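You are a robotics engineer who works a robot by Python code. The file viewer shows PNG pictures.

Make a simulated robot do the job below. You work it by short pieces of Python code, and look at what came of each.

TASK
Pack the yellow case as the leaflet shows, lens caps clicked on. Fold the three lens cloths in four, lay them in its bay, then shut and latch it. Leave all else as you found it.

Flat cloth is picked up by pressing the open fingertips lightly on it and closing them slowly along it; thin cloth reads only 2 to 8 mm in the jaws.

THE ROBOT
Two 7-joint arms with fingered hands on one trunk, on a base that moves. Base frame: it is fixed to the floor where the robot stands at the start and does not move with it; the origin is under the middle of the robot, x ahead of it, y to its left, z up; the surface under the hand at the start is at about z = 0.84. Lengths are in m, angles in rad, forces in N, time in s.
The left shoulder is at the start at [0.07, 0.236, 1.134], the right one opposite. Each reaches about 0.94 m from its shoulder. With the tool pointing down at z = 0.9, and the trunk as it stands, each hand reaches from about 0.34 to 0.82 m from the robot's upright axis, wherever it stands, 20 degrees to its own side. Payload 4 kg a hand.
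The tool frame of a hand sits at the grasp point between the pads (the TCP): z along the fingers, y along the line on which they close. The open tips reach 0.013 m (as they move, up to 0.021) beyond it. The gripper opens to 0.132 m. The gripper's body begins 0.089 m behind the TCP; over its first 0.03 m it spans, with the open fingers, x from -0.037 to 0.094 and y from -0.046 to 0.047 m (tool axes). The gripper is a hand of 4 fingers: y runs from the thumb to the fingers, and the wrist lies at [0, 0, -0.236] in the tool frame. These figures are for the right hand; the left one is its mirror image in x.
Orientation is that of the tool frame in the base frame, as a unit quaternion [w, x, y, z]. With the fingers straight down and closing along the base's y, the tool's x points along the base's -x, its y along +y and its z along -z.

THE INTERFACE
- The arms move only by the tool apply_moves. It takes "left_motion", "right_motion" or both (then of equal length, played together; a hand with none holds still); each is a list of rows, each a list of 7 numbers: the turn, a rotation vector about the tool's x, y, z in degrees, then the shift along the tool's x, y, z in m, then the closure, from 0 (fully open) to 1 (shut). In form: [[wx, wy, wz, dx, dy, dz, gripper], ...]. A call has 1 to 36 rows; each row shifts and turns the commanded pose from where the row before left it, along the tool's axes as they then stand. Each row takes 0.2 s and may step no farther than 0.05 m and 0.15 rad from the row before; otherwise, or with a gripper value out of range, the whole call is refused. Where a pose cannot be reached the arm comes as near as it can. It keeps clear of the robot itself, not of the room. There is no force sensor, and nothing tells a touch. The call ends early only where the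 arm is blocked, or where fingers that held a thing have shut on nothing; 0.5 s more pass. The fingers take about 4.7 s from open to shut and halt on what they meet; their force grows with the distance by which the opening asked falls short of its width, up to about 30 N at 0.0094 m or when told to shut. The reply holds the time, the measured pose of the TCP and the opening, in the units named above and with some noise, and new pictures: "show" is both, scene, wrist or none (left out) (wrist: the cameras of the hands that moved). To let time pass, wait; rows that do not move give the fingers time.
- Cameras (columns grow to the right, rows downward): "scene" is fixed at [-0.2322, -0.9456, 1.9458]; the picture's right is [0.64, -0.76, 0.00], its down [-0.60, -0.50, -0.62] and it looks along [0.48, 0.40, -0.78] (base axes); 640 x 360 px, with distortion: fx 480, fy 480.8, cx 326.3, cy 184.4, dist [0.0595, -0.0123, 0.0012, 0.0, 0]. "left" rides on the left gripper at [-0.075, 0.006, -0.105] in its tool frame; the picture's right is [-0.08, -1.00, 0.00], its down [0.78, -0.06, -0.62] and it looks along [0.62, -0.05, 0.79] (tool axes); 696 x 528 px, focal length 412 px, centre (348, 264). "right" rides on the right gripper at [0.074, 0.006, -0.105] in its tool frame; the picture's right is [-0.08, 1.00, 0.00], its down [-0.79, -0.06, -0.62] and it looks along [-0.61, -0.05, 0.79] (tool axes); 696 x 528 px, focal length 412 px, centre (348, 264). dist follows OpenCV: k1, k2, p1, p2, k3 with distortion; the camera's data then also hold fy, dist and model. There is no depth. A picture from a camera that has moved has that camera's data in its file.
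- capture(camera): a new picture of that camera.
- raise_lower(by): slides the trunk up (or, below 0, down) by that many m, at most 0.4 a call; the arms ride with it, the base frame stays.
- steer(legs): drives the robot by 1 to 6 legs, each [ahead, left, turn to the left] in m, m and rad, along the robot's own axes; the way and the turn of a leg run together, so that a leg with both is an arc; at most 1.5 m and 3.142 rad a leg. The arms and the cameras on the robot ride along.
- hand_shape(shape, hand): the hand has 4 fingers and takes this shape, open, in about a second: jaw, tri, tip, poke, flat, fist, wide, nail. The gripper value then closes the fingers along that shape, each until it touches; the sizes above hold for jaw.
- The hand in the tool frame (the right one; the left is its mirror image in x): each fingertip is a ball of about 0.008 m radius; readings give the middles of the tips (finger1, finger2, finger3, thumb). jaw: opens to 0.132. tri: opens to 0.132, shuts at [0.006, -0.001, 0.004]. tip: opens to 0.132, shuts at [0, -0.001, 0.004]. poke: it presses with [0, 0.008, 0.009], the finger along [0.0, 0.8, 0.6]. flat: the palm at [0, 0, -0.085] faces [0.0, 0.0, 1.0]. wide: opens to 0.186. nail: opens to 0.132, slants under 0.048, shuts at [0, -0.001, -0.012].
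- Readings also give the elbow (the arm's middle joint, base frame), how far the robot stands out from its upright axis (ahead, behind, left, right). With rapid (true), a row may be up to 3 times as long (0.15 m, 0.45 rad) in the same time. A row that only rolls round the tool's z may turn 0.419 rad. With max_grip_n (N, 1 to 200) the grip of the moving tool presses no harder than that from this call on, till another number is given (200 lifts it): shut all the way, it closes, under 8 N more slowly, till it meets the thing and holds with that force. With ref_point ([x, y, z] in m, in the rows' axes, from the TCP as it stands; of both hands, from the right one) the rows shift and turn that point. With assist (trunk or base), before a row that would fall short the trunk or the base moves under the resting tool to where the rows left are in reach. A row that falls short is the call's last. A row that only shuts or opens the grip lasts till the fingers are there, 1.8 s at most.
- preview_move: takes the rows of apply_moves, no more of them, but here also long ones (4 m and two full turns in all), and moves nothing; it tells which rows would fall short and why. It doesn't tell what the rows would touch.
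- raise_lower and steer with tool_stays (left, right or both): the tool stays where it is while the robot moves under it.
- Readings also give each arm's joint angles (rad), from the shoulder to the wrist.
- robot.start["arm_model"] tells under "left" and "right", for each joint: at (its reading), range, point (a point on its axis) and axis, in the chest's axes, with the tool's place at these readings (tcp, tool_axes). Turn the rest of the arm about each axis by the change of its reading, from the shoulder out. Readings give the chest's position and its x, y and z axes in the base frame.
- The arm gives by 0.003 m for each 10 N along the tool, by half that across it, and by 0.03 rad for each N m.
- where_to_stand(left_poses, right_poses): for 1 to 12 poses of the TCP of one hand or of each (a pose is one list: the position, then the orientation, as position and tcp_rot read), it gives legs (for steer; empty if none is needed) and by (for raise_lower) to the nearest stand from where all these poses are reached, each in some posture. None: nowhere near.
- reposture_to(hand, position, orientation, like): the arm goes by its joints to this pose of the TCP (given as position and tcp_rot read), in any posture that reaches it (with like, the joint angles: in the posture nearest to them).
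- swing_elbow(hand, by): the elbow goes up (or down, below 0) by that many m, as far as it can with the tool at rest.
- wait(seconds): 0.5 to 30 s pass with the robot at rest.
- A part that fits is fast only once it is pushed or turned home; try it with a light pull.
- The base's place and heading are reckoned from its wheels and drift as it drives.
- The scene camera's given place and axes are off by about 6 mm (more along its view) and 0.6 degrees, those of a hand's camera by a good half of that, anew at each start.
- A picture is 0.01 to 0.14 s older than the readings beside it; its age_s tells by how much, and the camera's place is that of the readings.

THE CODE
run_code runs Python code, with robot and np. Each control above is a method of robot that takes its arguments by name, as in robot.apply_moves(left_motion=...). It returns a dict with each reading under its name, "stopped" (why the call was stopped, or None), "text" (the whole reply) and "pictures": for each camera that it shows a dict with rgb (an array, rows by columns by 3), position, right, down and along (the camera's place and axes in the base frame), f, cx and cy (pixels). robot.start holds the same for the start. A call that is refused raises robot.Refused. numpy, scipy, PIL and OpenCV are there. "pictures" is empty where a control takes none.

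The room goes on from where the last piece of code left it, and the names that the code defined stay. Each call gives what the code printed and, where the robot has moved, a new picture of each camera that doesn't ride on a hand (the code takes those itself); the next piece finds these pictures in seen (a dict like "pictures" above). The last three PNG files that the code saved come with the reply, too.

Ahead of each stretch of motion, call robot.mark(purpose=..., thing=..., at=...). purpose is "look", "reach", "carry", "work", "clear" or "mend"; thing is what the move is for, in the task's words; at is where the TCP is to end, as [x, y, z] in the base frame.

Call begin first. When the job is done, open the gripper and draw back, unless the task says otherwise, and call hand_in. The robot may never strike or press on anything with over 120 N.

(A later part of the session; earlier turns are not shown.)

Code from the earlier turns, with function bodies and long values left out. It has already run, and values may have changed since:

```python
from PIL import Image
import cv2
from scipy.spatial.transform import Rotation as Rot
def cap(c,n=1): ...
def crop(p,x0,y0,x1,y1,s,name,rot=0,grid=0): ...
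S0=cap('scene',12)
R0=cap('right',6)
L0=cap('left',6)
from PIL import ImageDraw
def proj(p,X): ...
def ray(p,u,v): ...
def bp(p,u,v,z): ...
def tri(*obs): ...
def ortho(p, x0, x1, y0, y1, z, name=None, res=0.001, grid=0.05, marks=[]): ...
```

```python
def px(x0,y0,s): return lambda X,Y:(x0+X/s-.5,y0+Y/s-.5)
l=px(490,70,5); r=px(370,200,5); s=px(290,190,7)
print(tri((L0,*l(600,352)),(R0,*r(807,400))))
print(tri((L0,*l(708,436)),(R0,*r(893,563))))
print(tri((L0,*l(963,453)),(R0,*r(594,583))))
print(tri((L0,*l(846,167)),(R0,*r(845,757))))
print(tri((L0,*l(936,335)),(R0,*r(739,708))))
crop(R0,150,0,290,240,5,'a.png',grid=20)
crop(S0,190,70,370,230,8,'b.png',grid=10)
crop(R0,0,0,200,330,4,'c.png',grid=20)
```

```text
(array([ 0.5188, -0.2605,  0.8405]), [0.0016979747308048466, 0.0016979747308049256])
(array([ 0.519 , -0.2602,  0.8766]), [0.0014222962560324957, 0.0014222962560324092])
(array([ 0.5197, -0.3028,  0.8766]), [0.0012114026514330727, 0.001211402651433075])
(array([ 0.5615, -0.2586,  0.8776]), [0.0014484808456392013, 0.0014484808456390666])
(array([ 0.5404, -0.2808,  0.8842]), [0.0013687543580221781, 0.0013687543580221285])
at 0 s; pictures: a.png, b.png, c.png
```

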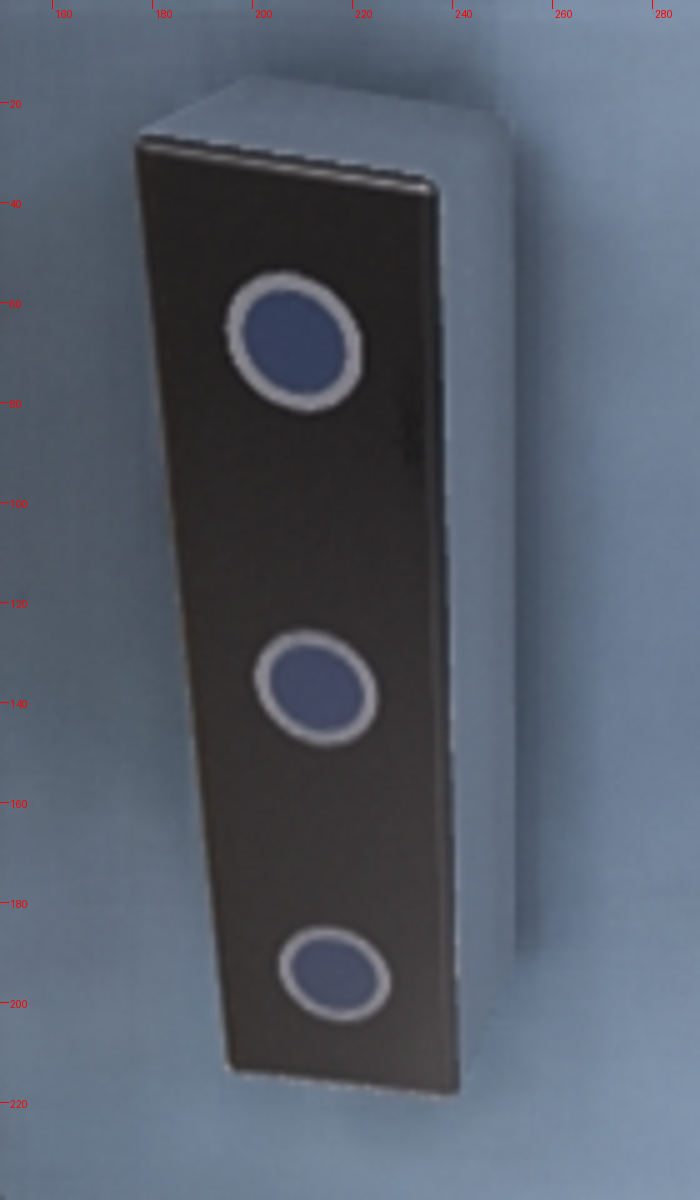

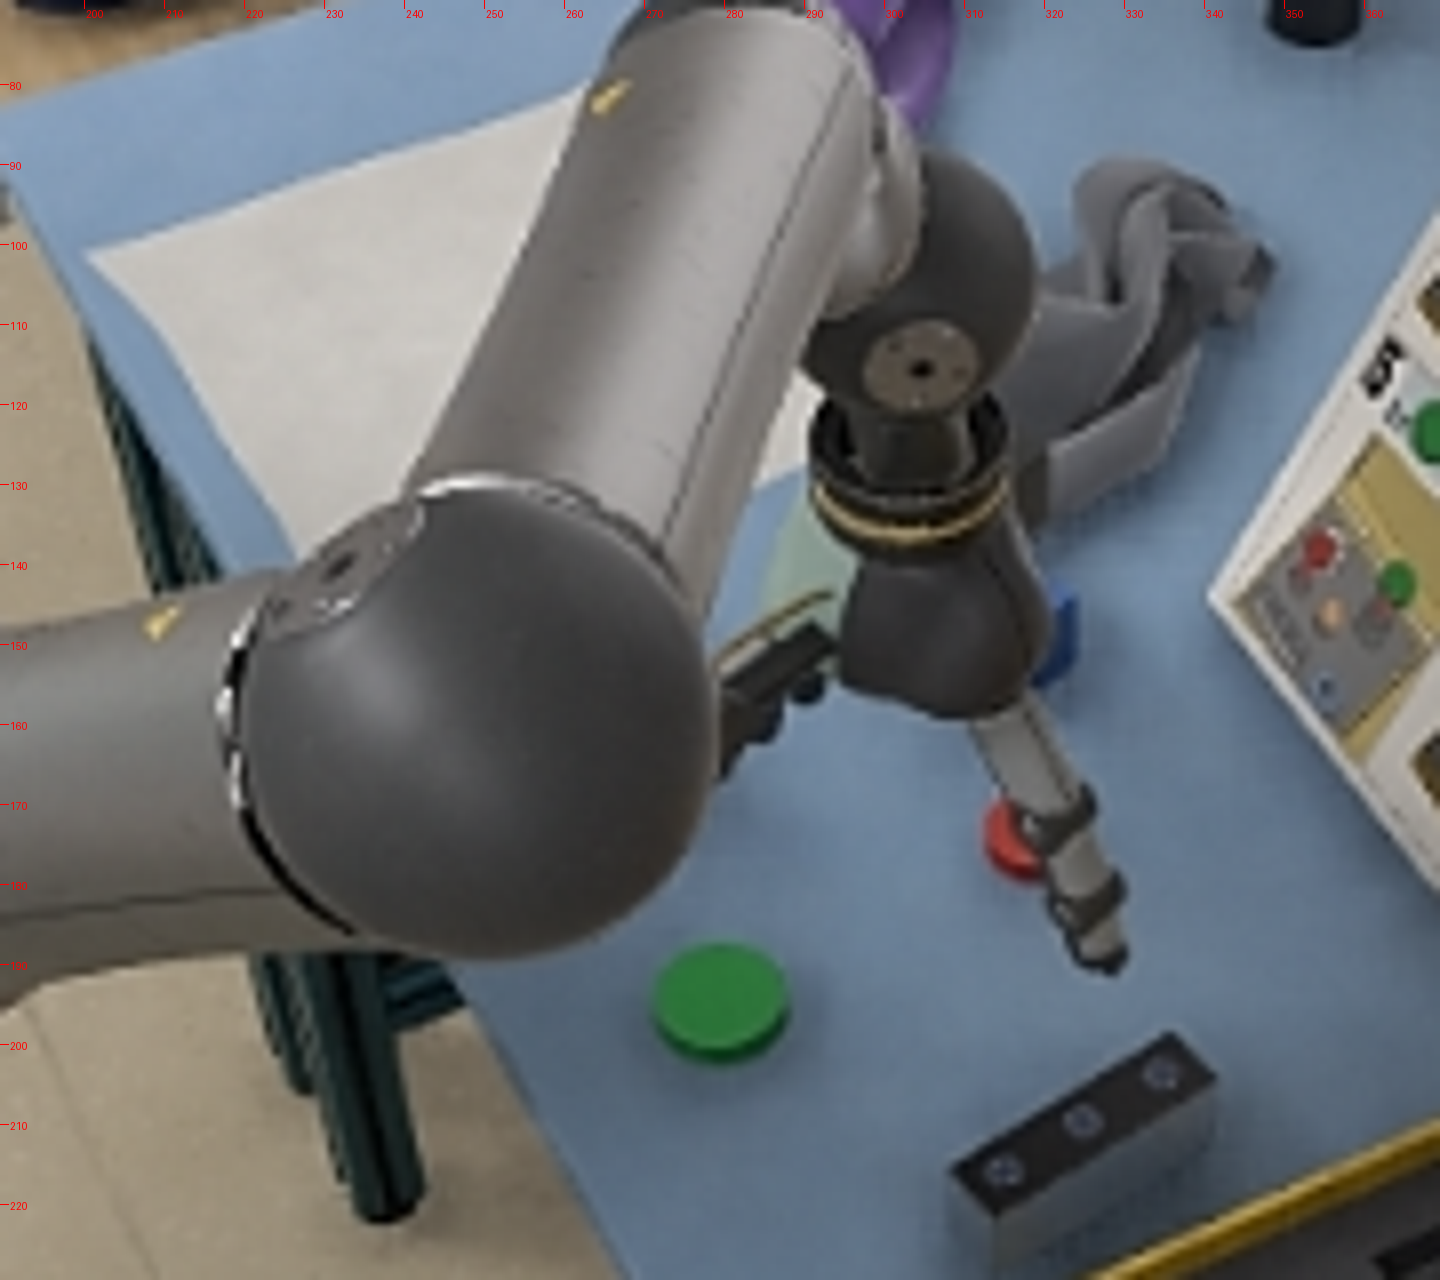

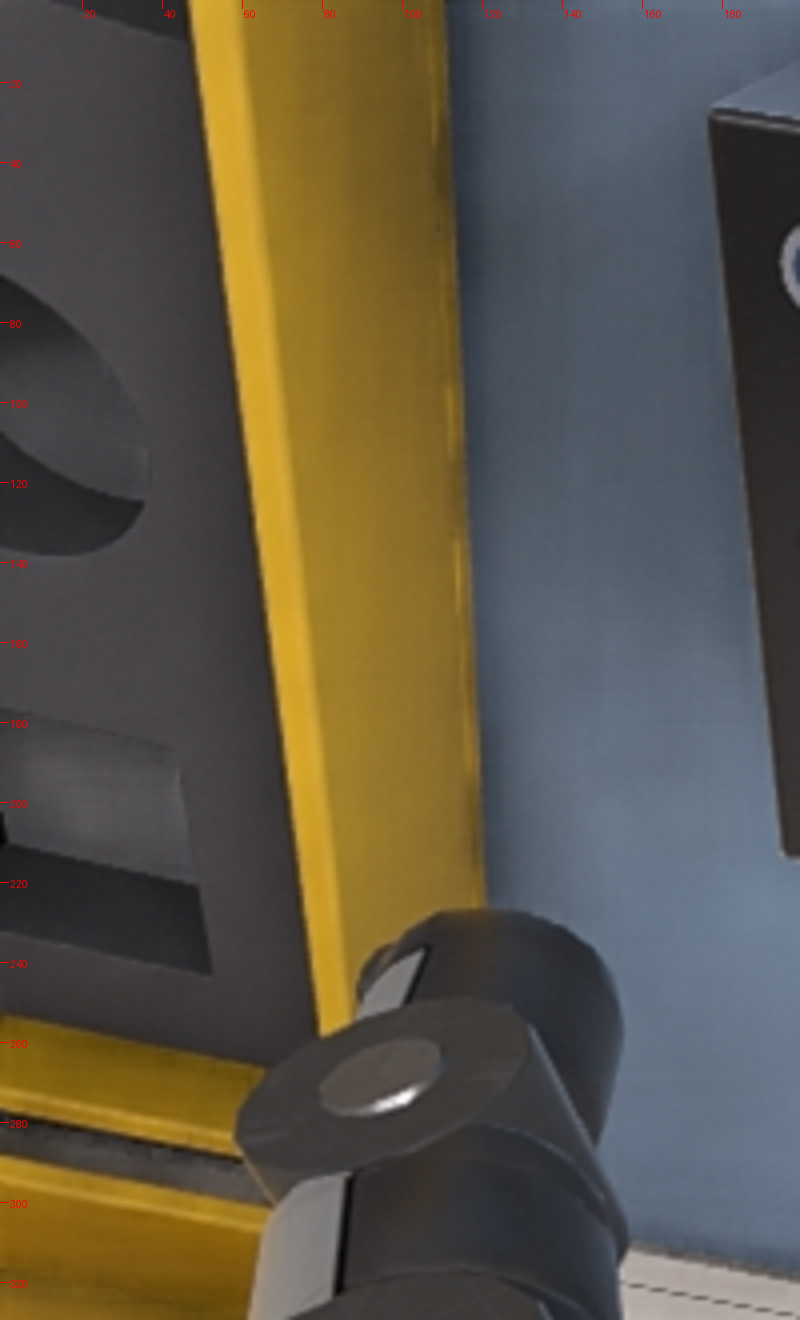

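```python
from scipy.optimize import least_squares
ZT=0.8405
def height(p,ub,ut,zb=ZT):
    B=bp(p,*ub,zb)
    f=lambda h:(proj(p,B+np.array([0,0,h[0]]))-np.array(ut))
    o=least_squares(f,[0.02]); return B,o.x[0],o.fun
ra=px(150,0,5); sb=px(190,70,8)
print(height(R0,ra(255,75),ra(136,142)),height(R0,ra(508,112),ra(440,185)),height(R0,ra(514,970),ra(460,1093)))
print('red cap',height(R0,r(238,128),r(250,173)))
for h in [0.030,0.035]:
    print([bp(R0,*ra(*q),ZT+h) for q in [(136,142),(440,185),(460,1093),(228,1072)]])
```

```text
(array([ 0.3188, -0.4672,  0.8405]), np.float64(0.03836408565381021), array([-0.3301, -0.6267])) (array([ 0.3241, -0.4416,  0.8405]), np.float64(0.036601688203794405), array([-1.3208, -1.5112])) (array([ 0.4244, -0.4636,  0.8405]), np.float64(0.03181523883377578), array([1.3361, 0.5029]))
red cap (array([ 0.4587, -0.3511,  0.8405]), np.float64(0.011476629871491877), array([-0.3058,  0.072 ]))
[array([ 0.3201, -0.4703,  0.8705]), array([ 0.3258, -0.4428,  0.8705]), array([ 0.4252, -0.465 ,  0.8705]), array([ 0.4199, -0.493 ,  0.8705])]
[array([ 0.3195, -0.4684,  0.8755]), array([ 0.325 , -0.4416,  0.8755]), array([ 0.4221, -0.4632,  0.8755]), array([ 0.417 , -0.4906,  0.8755])]
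at 0 s; pictures: none, as the robot has not moved
```

```python
HB=0.036
pts=[(bp(R0,*ra(295,342),ZT+HB),sb(1004,1171)),(bp(R0,*ra(316,688),ZT+HB),sb(1083,1121)),(bp(R0,*ra(335,974),ZT+HB),sb(1162,1073)),
 (bp(R0,*r(241,277),ZT+0.012),sb(1032,833)),
 (bp(R0,*r(374,842),ZT+0.002),sb(1208,598)),
 (np.array([0.3693,-0.3929-0.0744,0.9818]),sb(1101,950)),
 (np.array([0.5632,-0.0296-0.0763,1.084]),px(160,0,6)(682,370)),
 (bp(R0,492,43,ZT+0.012),sb(721,995)),
 (bp(L0,134,162,ZT+0.001),sb(86,257)),
]
for X,u in pts: print(X,u,proj(S0,X)-np.array(u))
def adj(p,x):
    q=dict(p); Rm=Rot.from_rotvec(x[:3]).as_matrix()
    for k in ['right','down','along']: q[k]=Rm@p[k]
    q['position']=p['position']+x[3:6]; return q
def res(x): 
    q=adj(S0,x)
    return np.concatenate([(proj(q,X)-np.array(u))/0.7 for X,u in pts]+[x[:3]/0.012,x[3:]/0.008])
o=least_squares(res,np.zeros(6)); print(o.x,o.fun)
SX=o.x
def scene(n=4): return adj(cap('scene',n),SX)
S0c=adj(S0,SX)
# case corners
print('case near-left',height(S0c,s(112,392),s(110,347)))
print('case far-right',height(S0c,s(1250,1045),s(1266,996)))
print('pocket',tri((S0c,*s(593,217)),(R0,*px(0,0,4)(211,973))),tri((S0c,*s(501,259)),(R0,*px(0,0,4)(178,752))))
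```

```text
[ 0.337  -0.4585  0.8765] (315.0, 215.875) [ 9.2366 -2.6252]
[ 0.3706 -0.4661  0.8765] (324.875, 209.625) [ 9.4027 -2.616 ]
[ 0.4044 -0.4735  0.8765] (334.75, 203.625) [ 9.3635 -2.7972]
[ 0.4765 -0.3518  0.8525] (318.5, 173.625) [ 8.7023 -4.1135]
[ 0.6227 -0.3212  0.8425] (340.5, 144.25) [ 9.033 -4.466]
[ 0.3693 -0.4673  0.9818] (327.125, 188.25) [ 7.7258 -4.7114]
[ 0.5632 -0.1059  1.084 ] (273.1666666666667, 61.166666666666664) [ 8.2629 -3.2566]
[ 0.3416 -0.3173  0.8525] (279.625, 193.875) [ 8.2098 -2.8394]
[0.4654 0.158  0.8415] (200.25, 101.625) [10.043  -2.1083]
[-0.0121 -0.0171 -0.0099 -0.003   0.0039  0.0037] [ 0.4059  1.048   0.6392  1.1094  0.5631  0.9079 -0.2802 -1.0793  0.1568 -1.332  -1.4251 -1.7294 -0.0456  0.0437 -1.0791  0.4836  1.1817  0.4158 -1.0116
 -1.4252 -0.826  -0.373   0.483   0.4574]
case near-left (array([ 0.2675, -0.4832,  0.8405]), np.float64(0.03197677104610883), array([ 0.103 , -0.0026]))
case far-right (array([ 0.3241, -0.9409,  0.8405]), np.float64(0.036053830997586064), array([1.5619, 1.0102]))
pocket (array([ 0.4309, -0.588 ,  0.8759]), [6.607370672503327e-05, 6.607370672502304e-05]) (array([ 0.3927, -0.5724,  0.8755]), [0.00013985021771007272, 0.00013985021770996349])
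at 0 s; pictures: none, as the robot has not moved
```

```python
def ortho2(p,c,ang,du,dv,z,name=None,res=0.0005,grid=0.02,marks=[],gain=1.0,gamma=1.0):
    # picture up = heading ang; c = centre (x,y). Labels are local (u ahead, v left) offsets from c
    U=np.array([np.cos(ang),np.sin(ang)]); V=np.array([-np.sin(ang),np.cos(ang)])
    us=np.arange(du,-du,-res); vs=np.arange(dv,-dv,-res)
    A,B=np.meshgrid(us,vs,indexing='ij')
    XY=np.array(c[:2])+A[...,None]*U+B[...,None]*V
    uv=proj(p,np.concatenate([XY,np.full(A.shape+(1,),z)],-1)).astype(np.float32)
    a=cv2.remap(p['rgb'],uv[...,0],uv[...,1],cv2.INTER_CUBIC)
    a=(255*np.clip(gain*a/255.,0,1)**gamma).astype(np.uint8)
    im=Image.fromarray(a); d=ImageDraw.Draw(im,'RGBA')
    if grid:
        for k in range(-int(du/grid),int(du/grid)+1):
            r_=(du-k*grid)/res; d.line([(0,r_),(im.width,r_)],fill=(0,255,255,60 if k else 130)); d.text((2,r_-11),f'{k*grid:.3f}',fill=(255,0,0,255))
        for k in range(-int(dv/grid),int(dv/grid)+1):
            c_=(dv-k*grid)/res; d.line([(c_,0),(c_,im.height)],fill=(0,255,255,60 if k else 130)); d.text((c_+2,2),f'{k*grid:.3f}',fill=(255,0,0,255))
    for m in marks:
        e=np.array(m[:2])-np.array(c[:2]); r_=(du-e@U)/res; c_=(dv-e@V)/res
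        d.line([(c_-6,r_),(c_+6,r_)],fill=(255,0,255,255)); d.line([(c_,r_-6),(c_,r_+6)],fill=(255,0,255,255))
    if name: im.save(name)
    global o2xy
    o2xy=lambda X,Y,c=np.array(c[:2]),U=U,V=V,du=du,dv=dv,res=res: c+(du-Y*res)*U+(dv-X*res)*V
    return im
TH=np.radians(-21.2)
ortho2(S0c,(0.29,-0.70),TH,0.2,0.28,0.8755,'a.png',res=0.0004,gamma=0.7)
AM=robot.start['arm_model']
def fk(side,q,full=False):
    m=AM[side]; R=np.eye(3); t=np.zeros(3); pts=[];ax=[]
    for i in range(7):
        a=np.array(m['axis'][i]); a=a/np.linalg.norm(a); p=np.array(m['point'][i])
        pts.append(R@p+t); ax.append(R@a)
        Ri=Rot.from_rotvec(a*(q[i]-m['at'][i])).as_matrix()
        t=t+R@(p-Ri@p); R=R@Ri
    P_=R@np.array(m['tcp'])+t; Rt=R@np.array(m['tool_axes']).T
    return (P_,Rt,np.array(pts),np.array(ax)) if full else (P_,Rt)
def q2R(q): return Rot.from_quat([q[1],q[2],q[3],q[0]]).as_matrix()
def R2q(R):
    x,y,z,w=Rot.from_matrix(R).as_quat(); return [float(w),float(x),float(y),float(z)]
ST=robot.start
for sd in ['left','right']:
    P_,Rt=fk(sd,ST[sd+'_joint angles']); C=np.array(ST['chest axes']).T
    print(C@P_+ST['chest position'],ST[sd+'_position'],R2q(C@Rt))
print(bp(R0,465,518,0.845),bp(R0,465,492,0.8405))
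print('green lens',bp(S0c,*px(160,0,6)(1166,425),ZT), 'red lens', bp(L0,*l(195,880),ZT))
crop(R0,0,400,140,528,6,'b.png',rot=180); crop(R0,420,450,540,528,8,'c.png',grid=10)
```

```text
[ 0.5599 -0.0278  1.0899] [0.5632, -0.0296, 1.0879] [0.003559121862068732, -0.002553050537013788, 0.9999903121752743, 0.00043605059786044686]
[ 0.3659 -0.3913  0.9878] [0.369, -0.3929, 0.986] [0.00508803921600492, 2.1395770406427158e-05, 0.99998482065413, -0.0021142044567455938]
[ 0.9805 -0.2675  0.845 ] [ 0.9026 -0.274   0.8405]
green lens [ 0.9424 -0.1286  0.8405] red lens [ 0.4036 -0.2308  0.8405]
at 0 s; pictures: a.png, b.png, c.png
```

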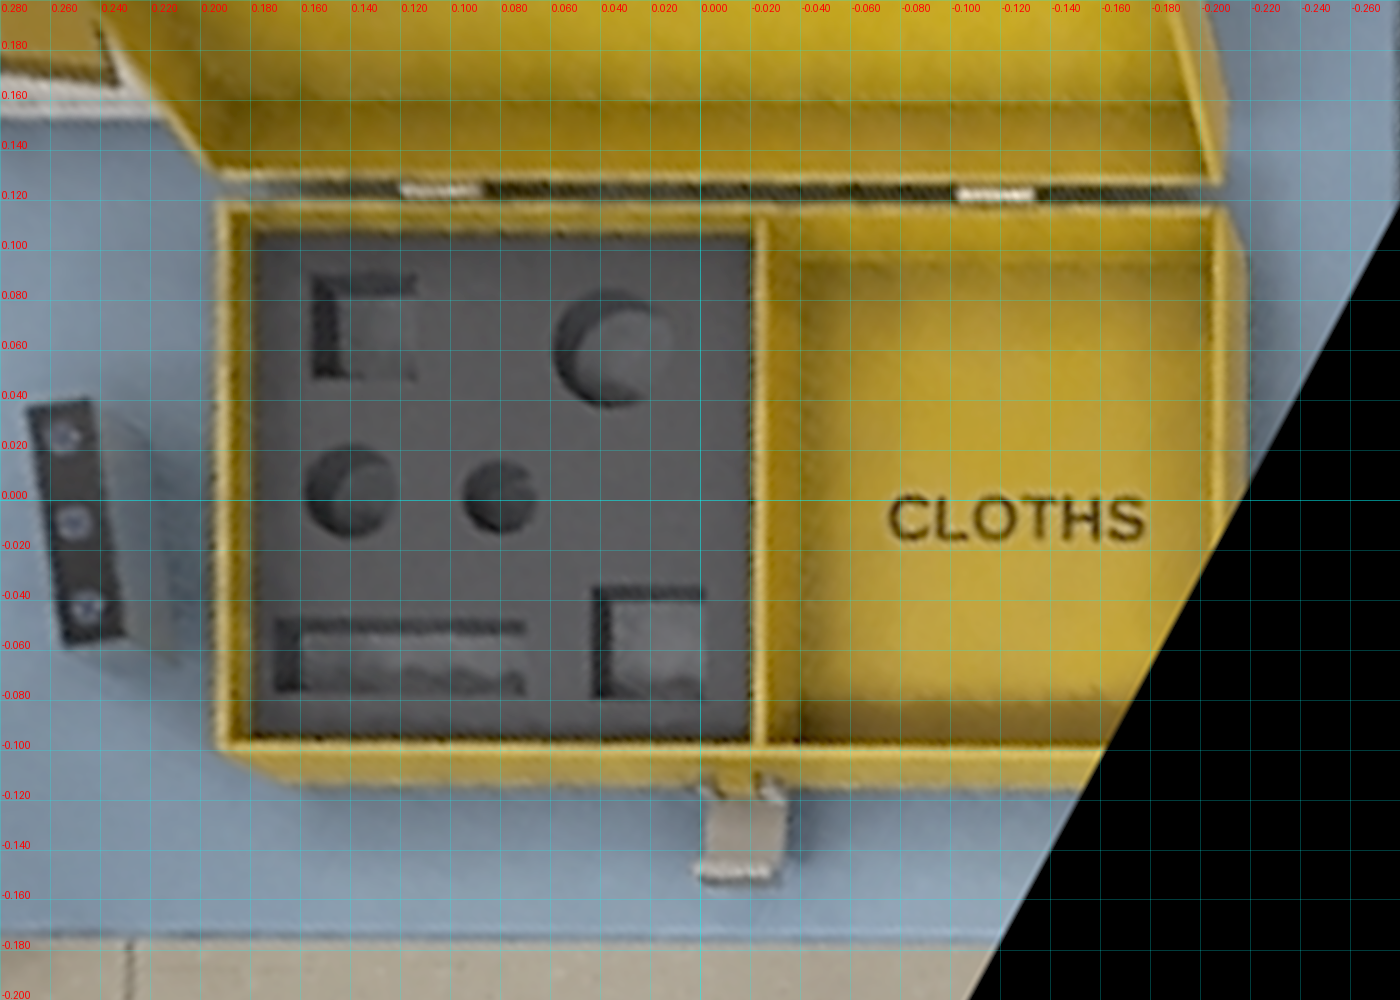

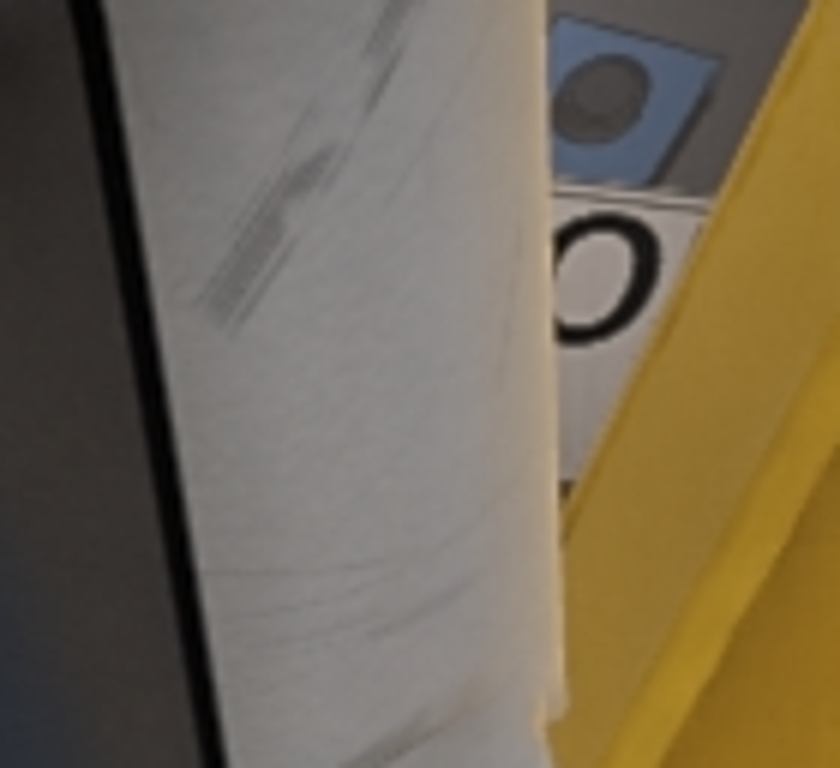

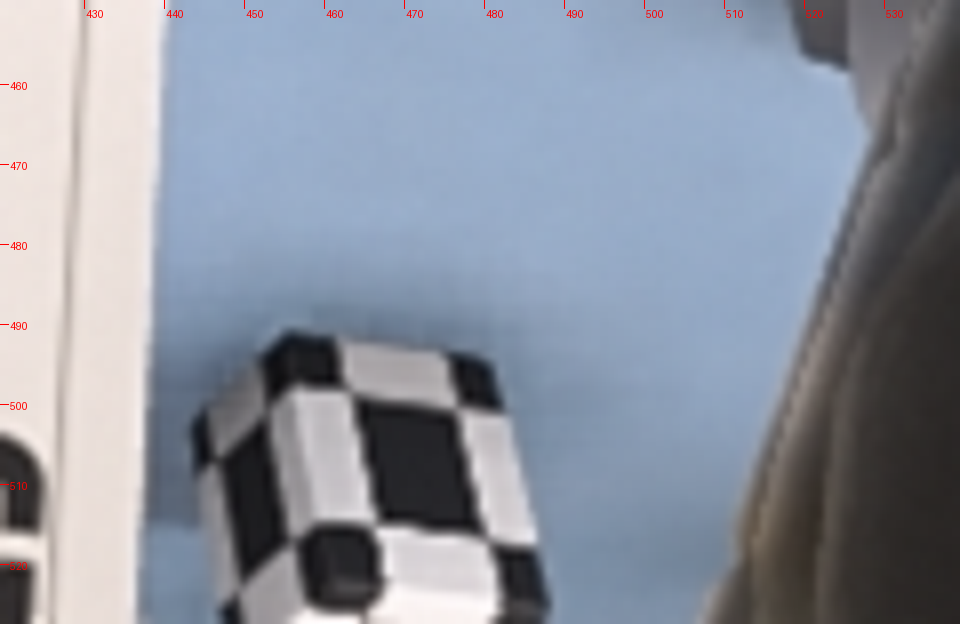

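```python
from scipy.spatial.transform import Slerp
LAST=dict(ST); CMD={}
def Rdown(yaw,tx=0,ty=0):
    # tool straight down, y along base y at yaw 0; tx, ty = lean about the tool's own x, y (deg)
    return Rot.from_euler('z',yaw,degrees=True).as_matrix()@np.diag([-1.,1,-1])@Rot.from_rotvec(np.radians([tx,ty,0])).as_matrix()
def meas(sd,n=6):
    rs=[robot.capture(camera='scene') for i in range(n)]
    if sd+'_position' not in rs[0]: rs=[LAST]
    return np.mean([r_[sd+'_position'] for r_ in rs],0), Rot.from_matrix([q2R(r_[sd+'_tcp_rot']) for r_ in rs]).mean().as_matrix()
r_=robot.capture(camera='right'); print(r_.keys()); print(r_['text'])
for i in range(4):
    r_=robot.capture(camera='right'); print(r_['pictures']['right']['position'],r_['pictures']['right']['along'],r_.get('right_position'))
robot.mark(purpose='reach',thing='blue camera',at=[0.5404,-0.281,0.88])
r_=robot.hand_shape(shape='tri',hand='right'); print(r_['text']); LAST=r_
```

```text
dict_keys(['stopped', 'text', 'taken', 'pictures'])
taken
[ 0.2929 -0.3874  1.0899] [ 0.6203 -0.0502 -0.7828] None
[ 0.2929 -0.3874  1.0899] [ 0.6203 -0.0502 -0.7828] None
[ 0.2929 -0.3874  1.0899] [ 0.6203 -0.0502 -0.7828] None
[ 0.2929 -0.3874  1.0899] [ 0.6203 -0.0502 -0.7828] None
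t: 0.9
left_position: [0.5634, -0.0293, 1.0883]
left_tcp_rot: [0.002, -0.002, 1.0, 0.002]
left_finger_gap: 0.1319
left_shape: jaw
left_fingertips: [[-0.0229, 0.0735, 0.005], [-0.0002, 0.0742, 0.0047], [0.0235, 0.0743, 0.0051], [0.0, -0.0763, 0.004]]
left_joint angles: [2.41, -0.157, -2.218, 1.127, -1.29, 1.063, -1.984]
left_elbow: [0.3101, 0.1561, 1.3741]
right_position: [0.3691, -0.3927, 0.9859]
right_tcp_rot: [0.004, 0.0, 1.0, -0.001]
right_finger_gap: 0.1319
right_shape: tri
right_fingertips: [[0.0225, 0.0736, 0.0058], [0.0005, 0.0746, 0.0048], [-0.0226, 0.1005, -0.0092], [-0.0002, -0.0764, 0.0034]]
right_joint angles: [0.016, 2.222, 0.166, 2.265, -1.227, 0.583, 0.853]
right_elbow: [0.098, -0.5091, 1.349]
trunk travel left (down, up): [-0.613, 0.327]
robot x, y, heading: [0.0012, -0.0016, 0.001]
stands out: [0.66, 0.29, 0.3, 0.6]
chest position: [0.0032, -0.002, 1.1336]
chest axes: [[1.0, 0.0, -0.0028], [0.0, 1.0, 0.0019], [0.0028, -0.0019, 1.0]]
at 1 s; pictures: scene
```

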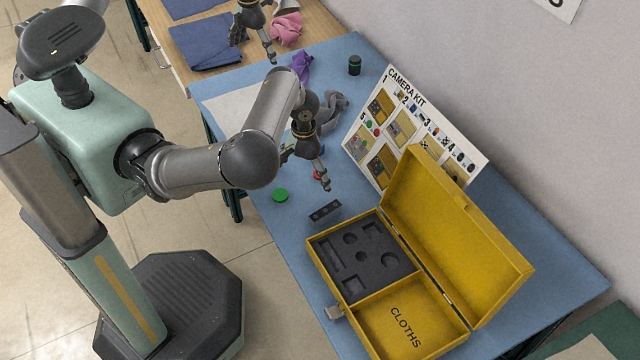

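```python
def pose(sd,r_=None):
    r_=r_ or LAST
    return np.array(r_[sd+'_position'],float), q2R(r_[sd+'_tcp_rot'])
GRIP={'left':0.0,'right':0.0}
def sync(*sds):
    for sd in sds or ['left','right']: CMD[sd]=pose(sd)
sync()
def g_of(gap): return float(np.clip(1-gap/0.132,0,1))
def dense(start,g0,wps,blend):
    # wps: list of (p,R or None,grip or None); returns a dense, corner-rounded path
    Ps=[np.array(start[0],float)];Rs=[start[1]];Gs=[g0]
    for w in wps:
        Ps.append(np.array(w[0],float)); Rs.append(Rs[-1] if len(w)<2 or w[1] is None else w[1]); Gs.append(Gs[-1] if len(w)<3 or w[2] is None else w[2])
    Ps=np.array(Ps); RR=Rot.from_matrix(Rs); n=len(Ps)-1
    sl=Slerp(np.arange(n+1),RR)
    T=np.linspace(0,n,n*100+1)
    P_=np.stack([np.interp(T,np.arange(n+1),Ps[:,k]) for k in range(3)],1)
    L=np.linalg.norm(np.diff(Ps,axis=0),axis=1)
    for i in range(1,n):
        b=min(blend,0.5*L[i-1],0.5*L[i])
        if b<1e-4: continue
        t0=i-b/L[i-1]; t1=i+b/L[i]
        A=Ps[i]+(Ps[i-1]-Ps[i])*b/L[i-1]; B=Ps[i]+(Ps[i+1]-Ps[i])*b/L[i]
        m=(T>t0)&(T<t1); w=np.where(T[m]<i,0.5*(T[m]-t0)/(i-t0),0.5+0.5*(T[m]-i)/(t1-i))[:,None]
        P_[m]=(1-w)**2*A+2*w*(1-w)*Ps[i]+w*w*B
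    return T,P_,sl(T),np.interp(T,np.arange(n+1),Gs)
def cost(D,step,rstep,gstep):
    T,P_,R_,G=D
    return np.maximum.reduce([np.linalg.norm(np.diff(P_,axis=0),axis=1)/step,(R_[:-1].inv()*R_[1:]).magnitude()/rstep,np.abs(np.diff(G))/gstep])+1e-9
def plan(W,step=0.04,rstep=0.12,gstep=0.045,blend=0.04,ease=True,n=None):
    D={sd:dense(CMD[sd],GRIP[sd],w,blend) for sd,w in W.items()}
    same=len({len(w) for w in W.values()})==1
    C={sd:cost(D[sd],step,rstep,gstep) for sd in D}
    if same:
        c=np.maximum.reduce(list(C.values())); C={sd:c for sd in D}
    tot=max(c.sum() for c in C.values())
    N=n or max(1,int(np.ceil(tot-1e-3))+(1 if ease and tot>1.5 else 0))
    w=np.ones(N)
    if ease and N>2: w[0]=w[-1]=0.5
    fr=np.cumsum(w)/w.sum()
    out={}
    for sd,(T,P_,R_,G) in D.items():
        cs=np.concatenate([[0],np.cumsum(C[sd])]); t=np.clip(np.interp(fr*cs[-1],cs,T),0,T[-1])
        pp=np.stack([np.interp(t,T,P_[:,k]) for k in range(3)],1); rr=Slerp(T,R_)(t).as_matrix(); gg=np.interp(t,T,G)
        out[sd]=list(zip(pp,rr,gg))
    return out
def torows(sd,seq,start=None):
    p,R=start or CMD[sd]; rows=[]
    for p1,R1,g in seq:
        rows.append([float(v) for v in list(Rot.from_matrix(R.T@R1).as_rotvec(degrees=True))+list(R.T@(p1-p))+[min(1,max(0,g))]]); p,R=p1,R1
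    return rows
def report(r_,sds):
    for sd in sds:
        p,R=pose(sd,r_)
        print(sd,'at',p,'err mm',np.round((p-CMD[sd][0])*1000,1),'rot err deg',np.round(Rot.from_matrix(CMD[sd][1].T@R).as_rotvec(degrees=True),2),'gap',r_[sd+'_finger_gap'],'q',r_[sd+'_joint angles'])
    print('t',r_['t'],'chest',r_['chest position'],'stopped:',r_['stopped'])
def play(seqs,quiet=False,**kw):
    global LAST
    N=len(next(iter(seqs.values())))
    for i in range(0,N,36):
        a={sd+'_motion':torows(sd,q[i:i+36]) for sd,q in seqs.items()}
        r_=robot.apply_moves(**a,**kw); LAST=r_
        for sd,q in seqs.items():
            e=q[i:i+36][-1]; CMD[sd]=(e[0],e[1]); GRIP[sd]=e[2]
        if r_['stopped']:
            print('STOPPED',r_['text']); report(r_,seqs); sync(*seqs); return r_
    if not quiet: report(r_,seqs)
    return r_
def preview(seqs):
    N=len(next(iter(seqs.values())))
    k=int(np.ceil(N/36)); 
    a={sd+'_motion':torows(sd,q[::-1][::k][::-1]) for sd,q in seqs.items()}
    r_=robot.preview_move(**a); return r_['text']
PK=['step','rstep','gstep','blend','ease','n']
def go(sd,wps,**kw):
    W={sd:wps} if isinstance(sd,str) else {'left':wps[0],'right':wps[1]}
    return play(plan(W,**{k:v for k,v in kw.items() if k in PK}),**{k:v for k,v in kw.items() if k not in PK})
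def pv(sd,wps,**kw):
    W={sd:wps} if isinstance(sd,str) else {'left':wps[0],'right':wps[1]}
    s_=plan(W,**kw); print(len(next(iter(s_.values()))),'rows:',preview(s_))
def grip(sd,g,n=1,**kw):
    sds=[sd] if isinstance(sd,str) else sd
    return play({s_:[(CMD[s_][0],CMD[s_][1],g)]*n for s_ in sds},**kw)
Rb=Rdown(1.5); cb=np.array([0.5404,-0.281,0.8695])
tb=cb-Rb@np.array([0.008,-0.001,0.010])
print(tb)
W=[(tb+[0,0,0.065],Rb,g_of(0.085))]
pv('right',W)
go('right',W)
print(LAST['right_fingertips'])
R1=cap('right',4); S1=scene(6)
crop(R1,0,0,696,528,2,'a.png',rot=180); crop(S1,160,0,560,360,3,'b.png')
```

```text
[ 0.5484 -0.2798  0.8795]
9 rows: every row is in reach
right fingertips at the last pose, as now bent (base frame): [[0.522, -0.206, 0.941], [0.545, -0.205, 0.941], [0.567, -0.178, 0.956], [0.549, -0.355, 0.942]]
right at [ 0.5471 -0.2795  0.9461] err mm [-1.3  0.3  1.6] rot err deg [-0.34 -0.   -0.1 ] gap 0.0838 q [-0.785, 2.512, 0.757, 1.744, -1.176, 0.552, 0.941]
t 4.0 chest [0.0039, -0.0015, 1.1338] stopped: None
[[0.0231, 0.0495, 0.0044], [-0.0002, 0.0504, 0.0051], [-0.0224, 0.1034, -0.0121], [0.0006, -0.0516, 0.0036]]
at 4 s; pictures: scene, a.png, b.png
```

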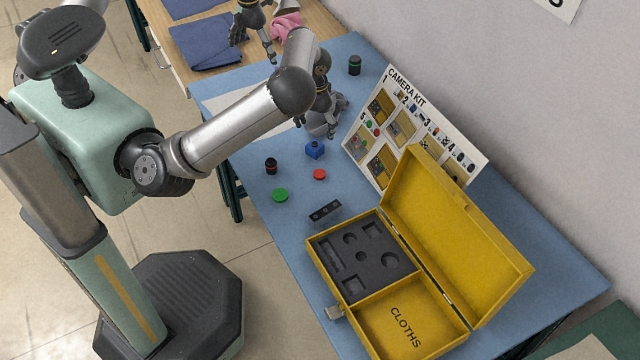

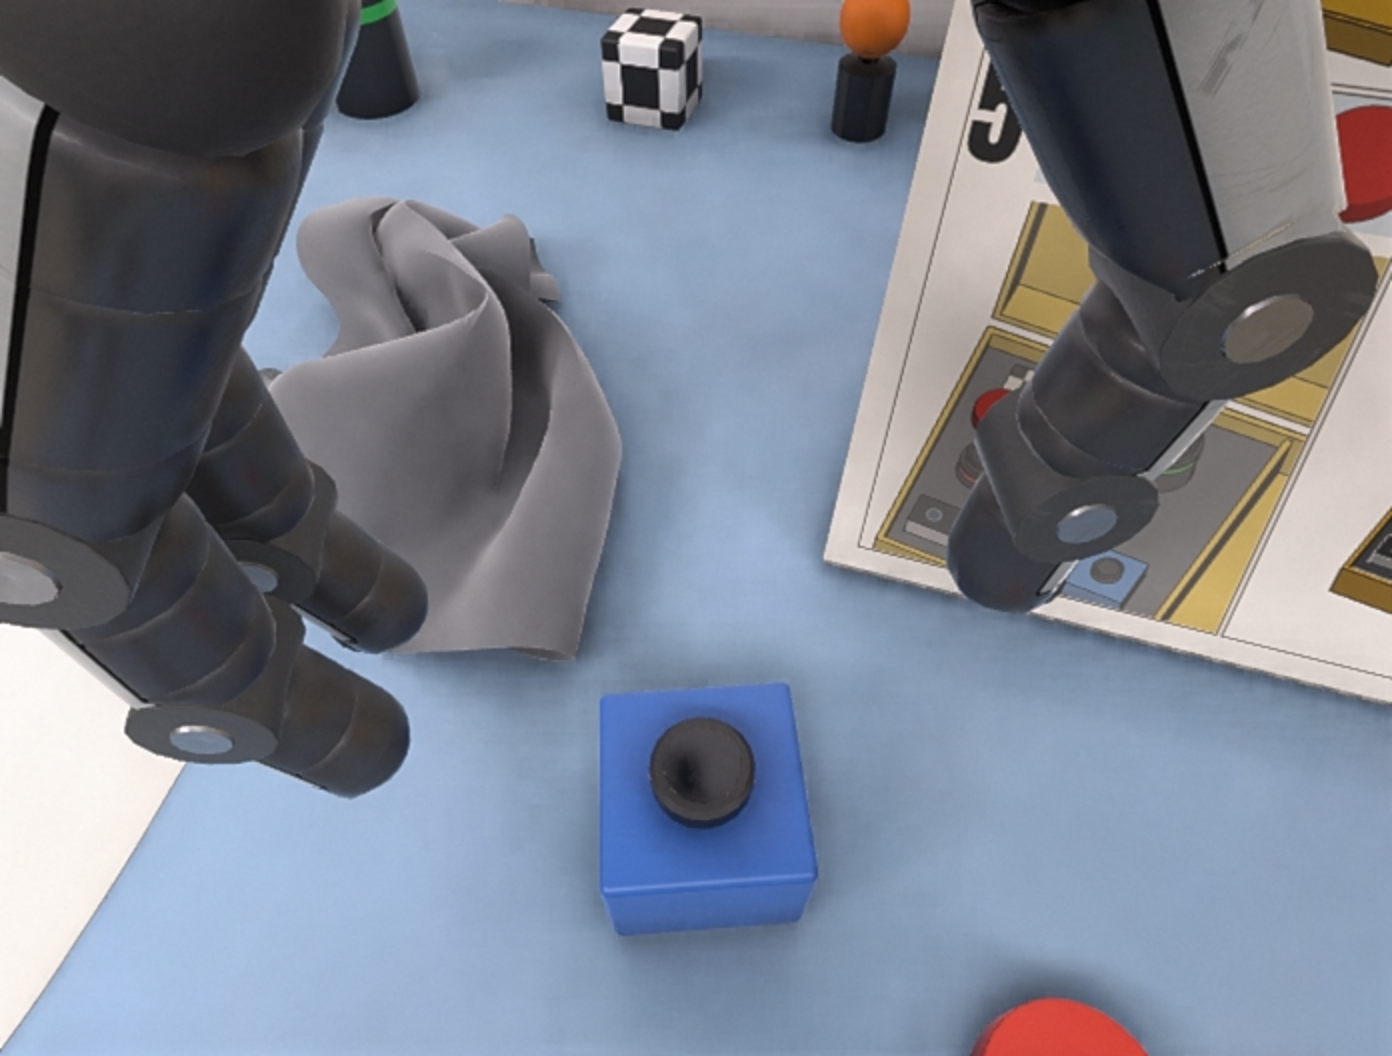

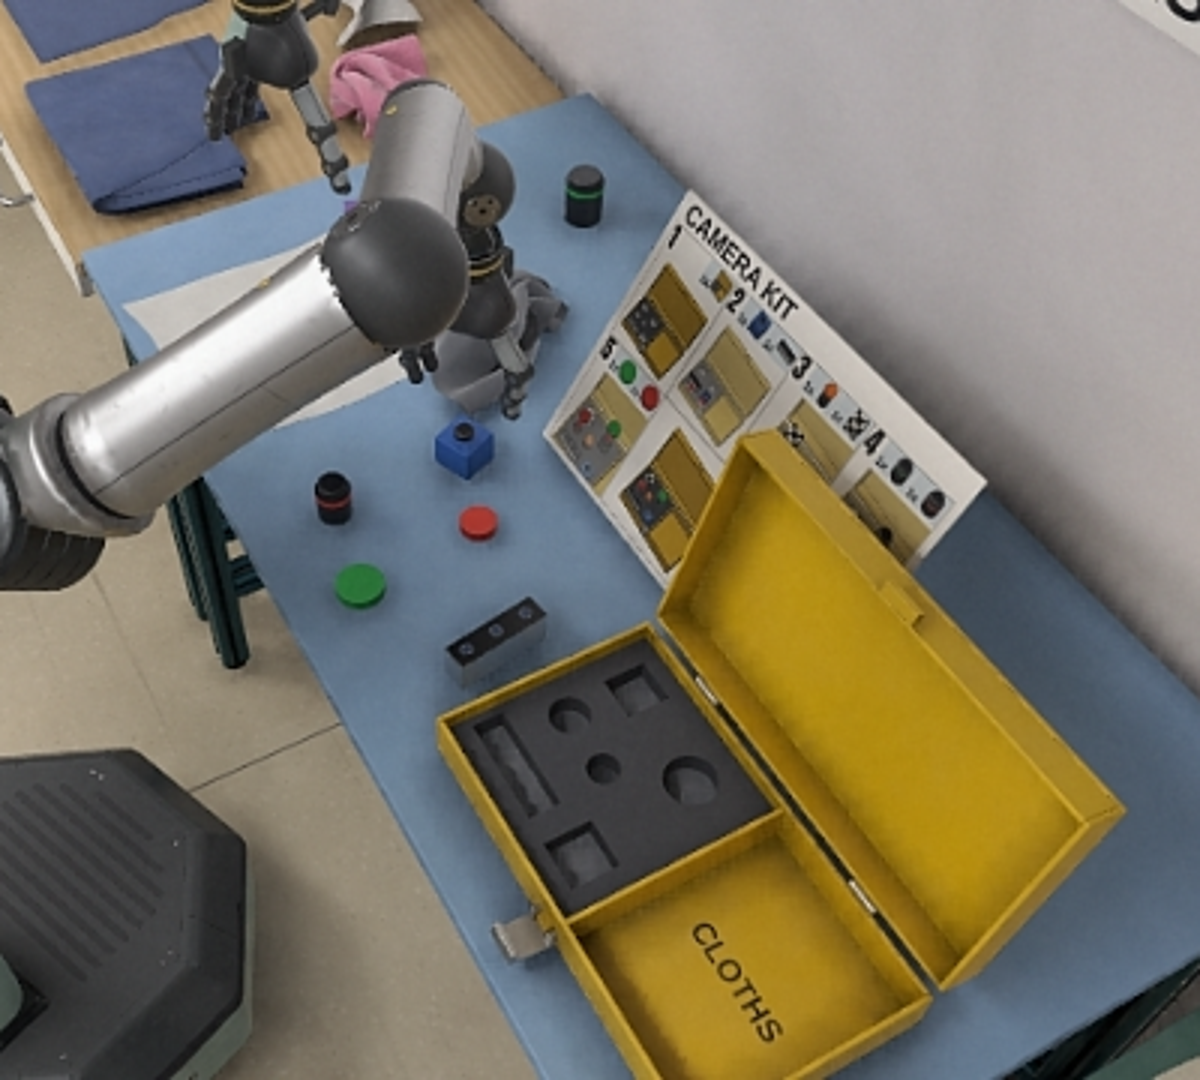

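```python
def camT(p): return np.array([p['right'],p['down'],p['along']]).T
# camera in tool frame
EXT={}
def ext_from(sd,pairs):
    Rs=[];ts=[]
    for p,(P_,R_) in pairs: Rs.append(R_.T@camT(p)); ts.append(R_.T@(p['position']-P_))
    return Rot.from_matrix(Rs).mean().as_matrix(),np.mean(ts,0)
EXT['right']=ext_from('right',[(R0,pose('right',ST)),(R1,pose('right'))]); EXT['left']=ext_from('left',[(L0,pose('left',ST))])
print(EXT)
def toolcam(sd,p):
    q=dict(p); Rc,t=EXT[sd]; q['position']=t; q['right'],q['down'],q['along']=Rc.T; return q
def toolpose(sd,p):
    Rc,t=EXT[sd]; R_=camT(p)@Rc.T; return p['position']-R_@t,R_
def bpx(p,u,v,x):
    d=ray(p,u,v); return p['position']+d*(x-p['position'][0])/d[0]
f180=lambda X,Y,s=2:(696-X/s-.5,528-Y/s-.5)
T1=toolcam('right',R1)
print('thumb distal',bpx(T1,*f180(1086,520),0.0105),'thumb mid',bpx(T1,*f180(1268,328),0.0115),'f1 distal',bpx(T1,*f180(202,738),0.0335),'f1 mid',bpx(T1,*f180(5,575),0.0345))
print('disc edge',bpx(T1,*f180(1158,500),0.0095),bpx(T1,*f180(1015,535),0.0095),bpx(T1,*f180(1378,275),0.0105))
for t in LAST['right_fingertips']: print(t,2*(np.array([695.5,527.5])-proj(T1,t)))
print('tip centres seen',bpx(T1,*f180(1003,555),0.0006),bpx(T1,*f180(347,735),0.0231),bpx(T1,*f180(375,600),0))
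cs=[(600,697),(790,683),(817,875),(602,892)]
for c in cs: print(bp(R1,*f180(*c),0.8768))
print(tri((R1,*f180(600,697)),(R0,*r(845,757))),tri((R1,*f180(790,683)),(R0,*r(565,772))),tri((R1,*f180(817,875)),(R0,*r(594,583))),tri((R1,*f180(602,892)),(R0,*r(893,563))))
print(tri((R1,*f180(618,936)),(R0,*r(807,400))),tri((R1,*f180(800,921)),(R0,*r(532,423))))
print('orange',bp(R1,*f180(859,131),ZT),'checker',bp(R1,*f180(610,122),ZT),bp(R1,*f180(680,131),ZT),bp(R1,*f180(702,108),ZT),'green',bp(R1,*f180(378,102),ZT))
crop(R1,210,440,550,528,4,'a.png',rot=180)
```

```text
{'right': (array([[-0.0784, -0.7856, -0.6138],
       [ 0.9969, -0.061 , -0.0492],
       [ 0.0012, -0.6158,  0.7879]]), array([ 0.0752,  0.0054, -0.1045])), 'left': (array([[-0.0745,  0.7834,  0.617 ],
       [-0.9972, -0.0587, -0.046 ],
       [ 0.0002, -0.6187,  0.7856]]), array([-0.0744,  0.0061, -0.1044]))}
thumb distal [ 0.0105 -0.0526 -0.0178] thumb mid [ 0.0115 -0.059  -0.0502] f1 distal [ 0.0335  0.0564 -0.0187] f1 mid [ 0.0345  0.056  -0.0515]
disc edge [ 0.0095 -0.0621 -0.0199] [ 0.0095 -0.0443 -0.014 ] [ 0.0105 -0.0679 -0.0554]
[0.0231, 0.0495, 0.0044] [351.2586 732.5553]
[-0.0002, 0.0504, 0.0051] [373.0561 596.6179]
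[-0.0224, 0.1034, -0.0121] [ 15.0567 438.1823]
[0.0006, -0.0516, 0.0036] [1008.0969  554.6982]
tip centres seen [ 0.0006 -0.0508  0.0036] [0.0231 0.0503 0.0051] [0.     0.0503 0.0058]
[ 0.5589 -0.2585  0.8768]
[ 0.5602 -0.3027  0.8768]
[ 0.5174 -0.3029  0.8768]
[ 0.5164 -0.2598  0.8768]
(array([ 0.5578, -0.2589,  0.8792]), [0.00010133496664974671, 0.00010133496664992283]) (array([ 0.5589, -0.3022,  0.8789]), [0.0002502028835775614, 0.0002502028835776503]) (array([ 0.5171, -0.3028,  0.8779]), [2.2697984555818237e-05, 2.2697984555719446e-05]) (array([ 0.5163, -0.26  ,  0.8778]), [0.00014774314465930912, 0.00014774314465921078])
(array([ 0.5155, -0.2604,  0.8424]), [0.00013039929494330872, 0.0001303992949432419]) (array([ 0.5166, -0.303 ,  0.8427]), [0.00041117579324772223, 0.0004111757932478066])
orange [ 0.8903 -0.382   0.8405] checker [ 0.9076 -0.2534  0.8405] [ 0.8958 -0.2897  0.8405] [ 0.9201 -0.3025  0.8405] green [ 0.9376 -0.1272  0.8405]
at 4 s; pictures: a.png
```

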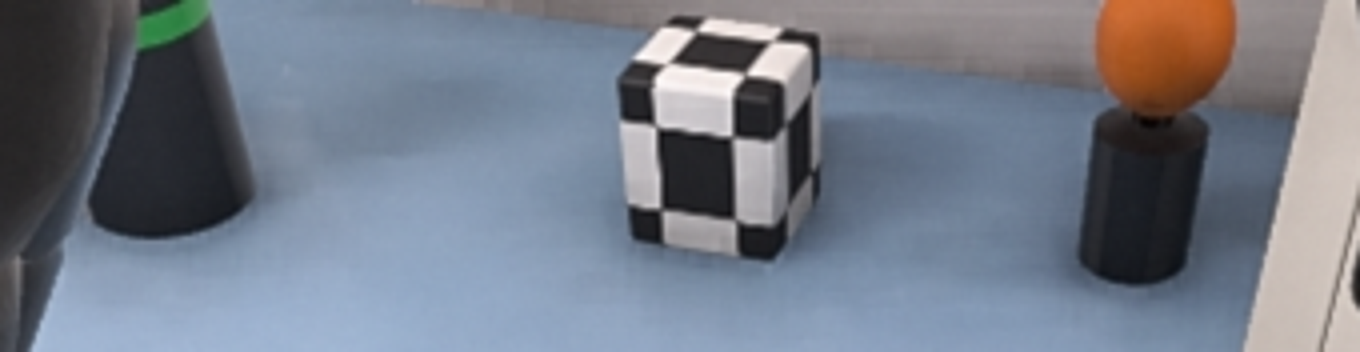

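```python
Rb=Rdown(1.3)
tb=np.array([0.5378,-0.281,0.871])-Rb@np.array([0.008,-0.0006,0.0048])
err=pose('right')[0]-CMD['right'][0]
go('right',[(tb-err*0.7,Rb,g_of(0.056))],step=0.022)
grip('right',g_of(0.030),max_grip_n=12)
print(LAST['right_fingertips'])
R2=cap('right',4); crop(R2,0,0,696,528,2,'a.png',rot=180)
```

```text
right at [ 0.5449 -0.2797  0.8758] err mm [-1.8  0.7  1.1] rot err deg [-0.34 -0.   -0.3 ] gap 0.0499 q [-0.906, 2.498, 0.728, 1.778, -1.07, 0.426, 0.991]
t 5.7 chest [0.0039, -0.0016, 1.1338] stopped: None
right at [ 0.5453 -0.2795  0.8756] err mm [-1.4  0.9  0.9] rot err deg [-0.34 -0.   -0.3 ] gap 0.0406 q [-0.906, 2.498, 0.728, 1.778, -1.068, 0.424, 0.991]
t 6.8 chest [0.0041, -0.0015, 1.1338] stopped: None
[[0.0235, 0.0266, 0.0052], [-0.0011, 0.0277, 0.0057], [-0.024, 0.0945, -0.0047], [-0.0002, -0.0285, 0.0031]]
at 7 s; pictures: scene, a.png
```

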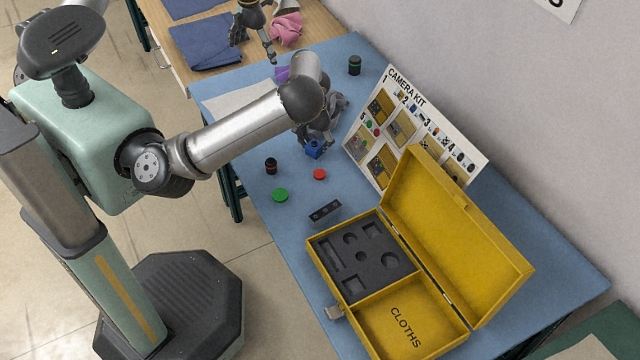

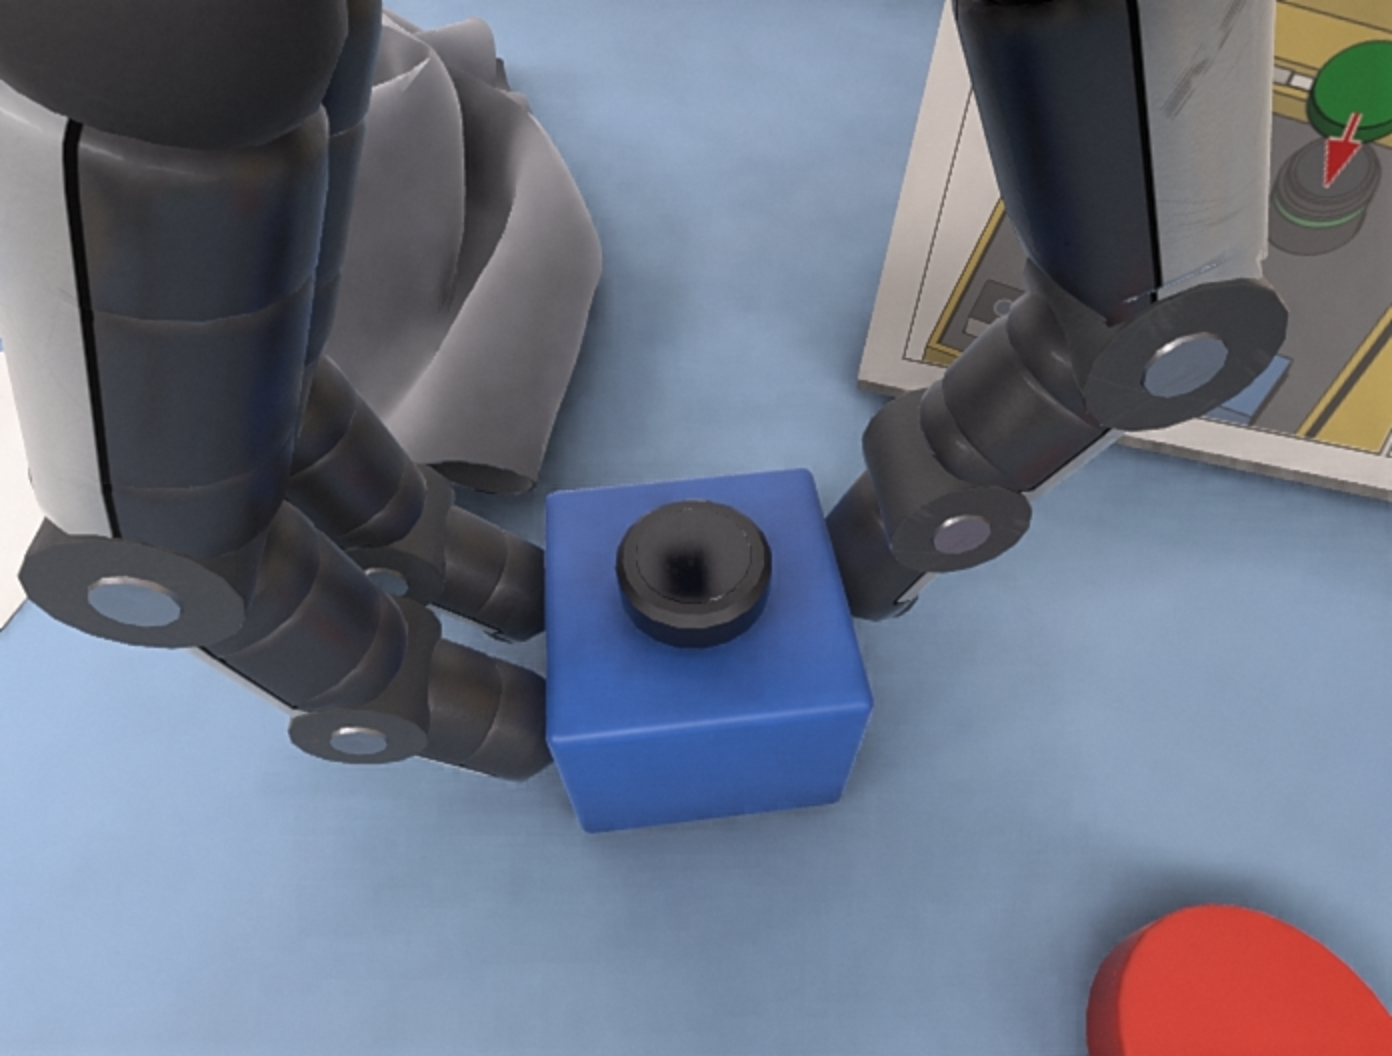

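```python
U=np.array([np.cos(TH),np.sin(TH),0]); V=np.array([-np.sin(TH),np.cos(TH),0]); Z=np.array([0,0,1.])
def loc(u,v,z): return np.array([0.29,-0.70,0])+u*U+v*V+z*Z
robot.mark(purpose='carry',thing='blue camera',at=list(loc(-0.05,0.02,0.89)))
p0=CMD['right'][0]
Rp=Rdown(-21.4-3)
W=[(p0+[0,0,0.03],None),(p0+[-0.05,-0.06,0.11],Rdown(-3)),(loc(-0.02,0.09,0.995),Rp)]
pv('right',W); go('right',W)
R3=cap('right',4); crop(R3,0,0,696,528,2,'a.png',rot=180); print(LAST['right_fingertips'])
S2=scene(8); crop(S2,160,0,400,220,6,'b.png')
```

```text
13 rows: every row is in reach
right fingertips at the last pose, as now bent (base frame): [[0.293, -0.574, 0.991], [0.314, -0.583, 0.991], [0.362, -0.532, 1.001], [0.291, -0.635, 0.993]]
right at [ 0.3025 -0.6085  0.9959] err mm [-1.4  0.4  0.9] rot err deg [ 0.    0.   -0.05] gap 0.0403 q [0.307, 2.332, -0.545, 1.873, -1.199, 0.639, 0.52]
t 10.1 chest [0.0031, -0.0026, 1.134] stopped: None
[[0.0235, 0.0266, 0.0052], [-0.0011, 0.0277, 0.0057], [-0.0229, 0.0787, 0.0028], [-0.0002, -0.0285, 0.0031]]
at 10 s; pictures: scene, a.png, b.png
```

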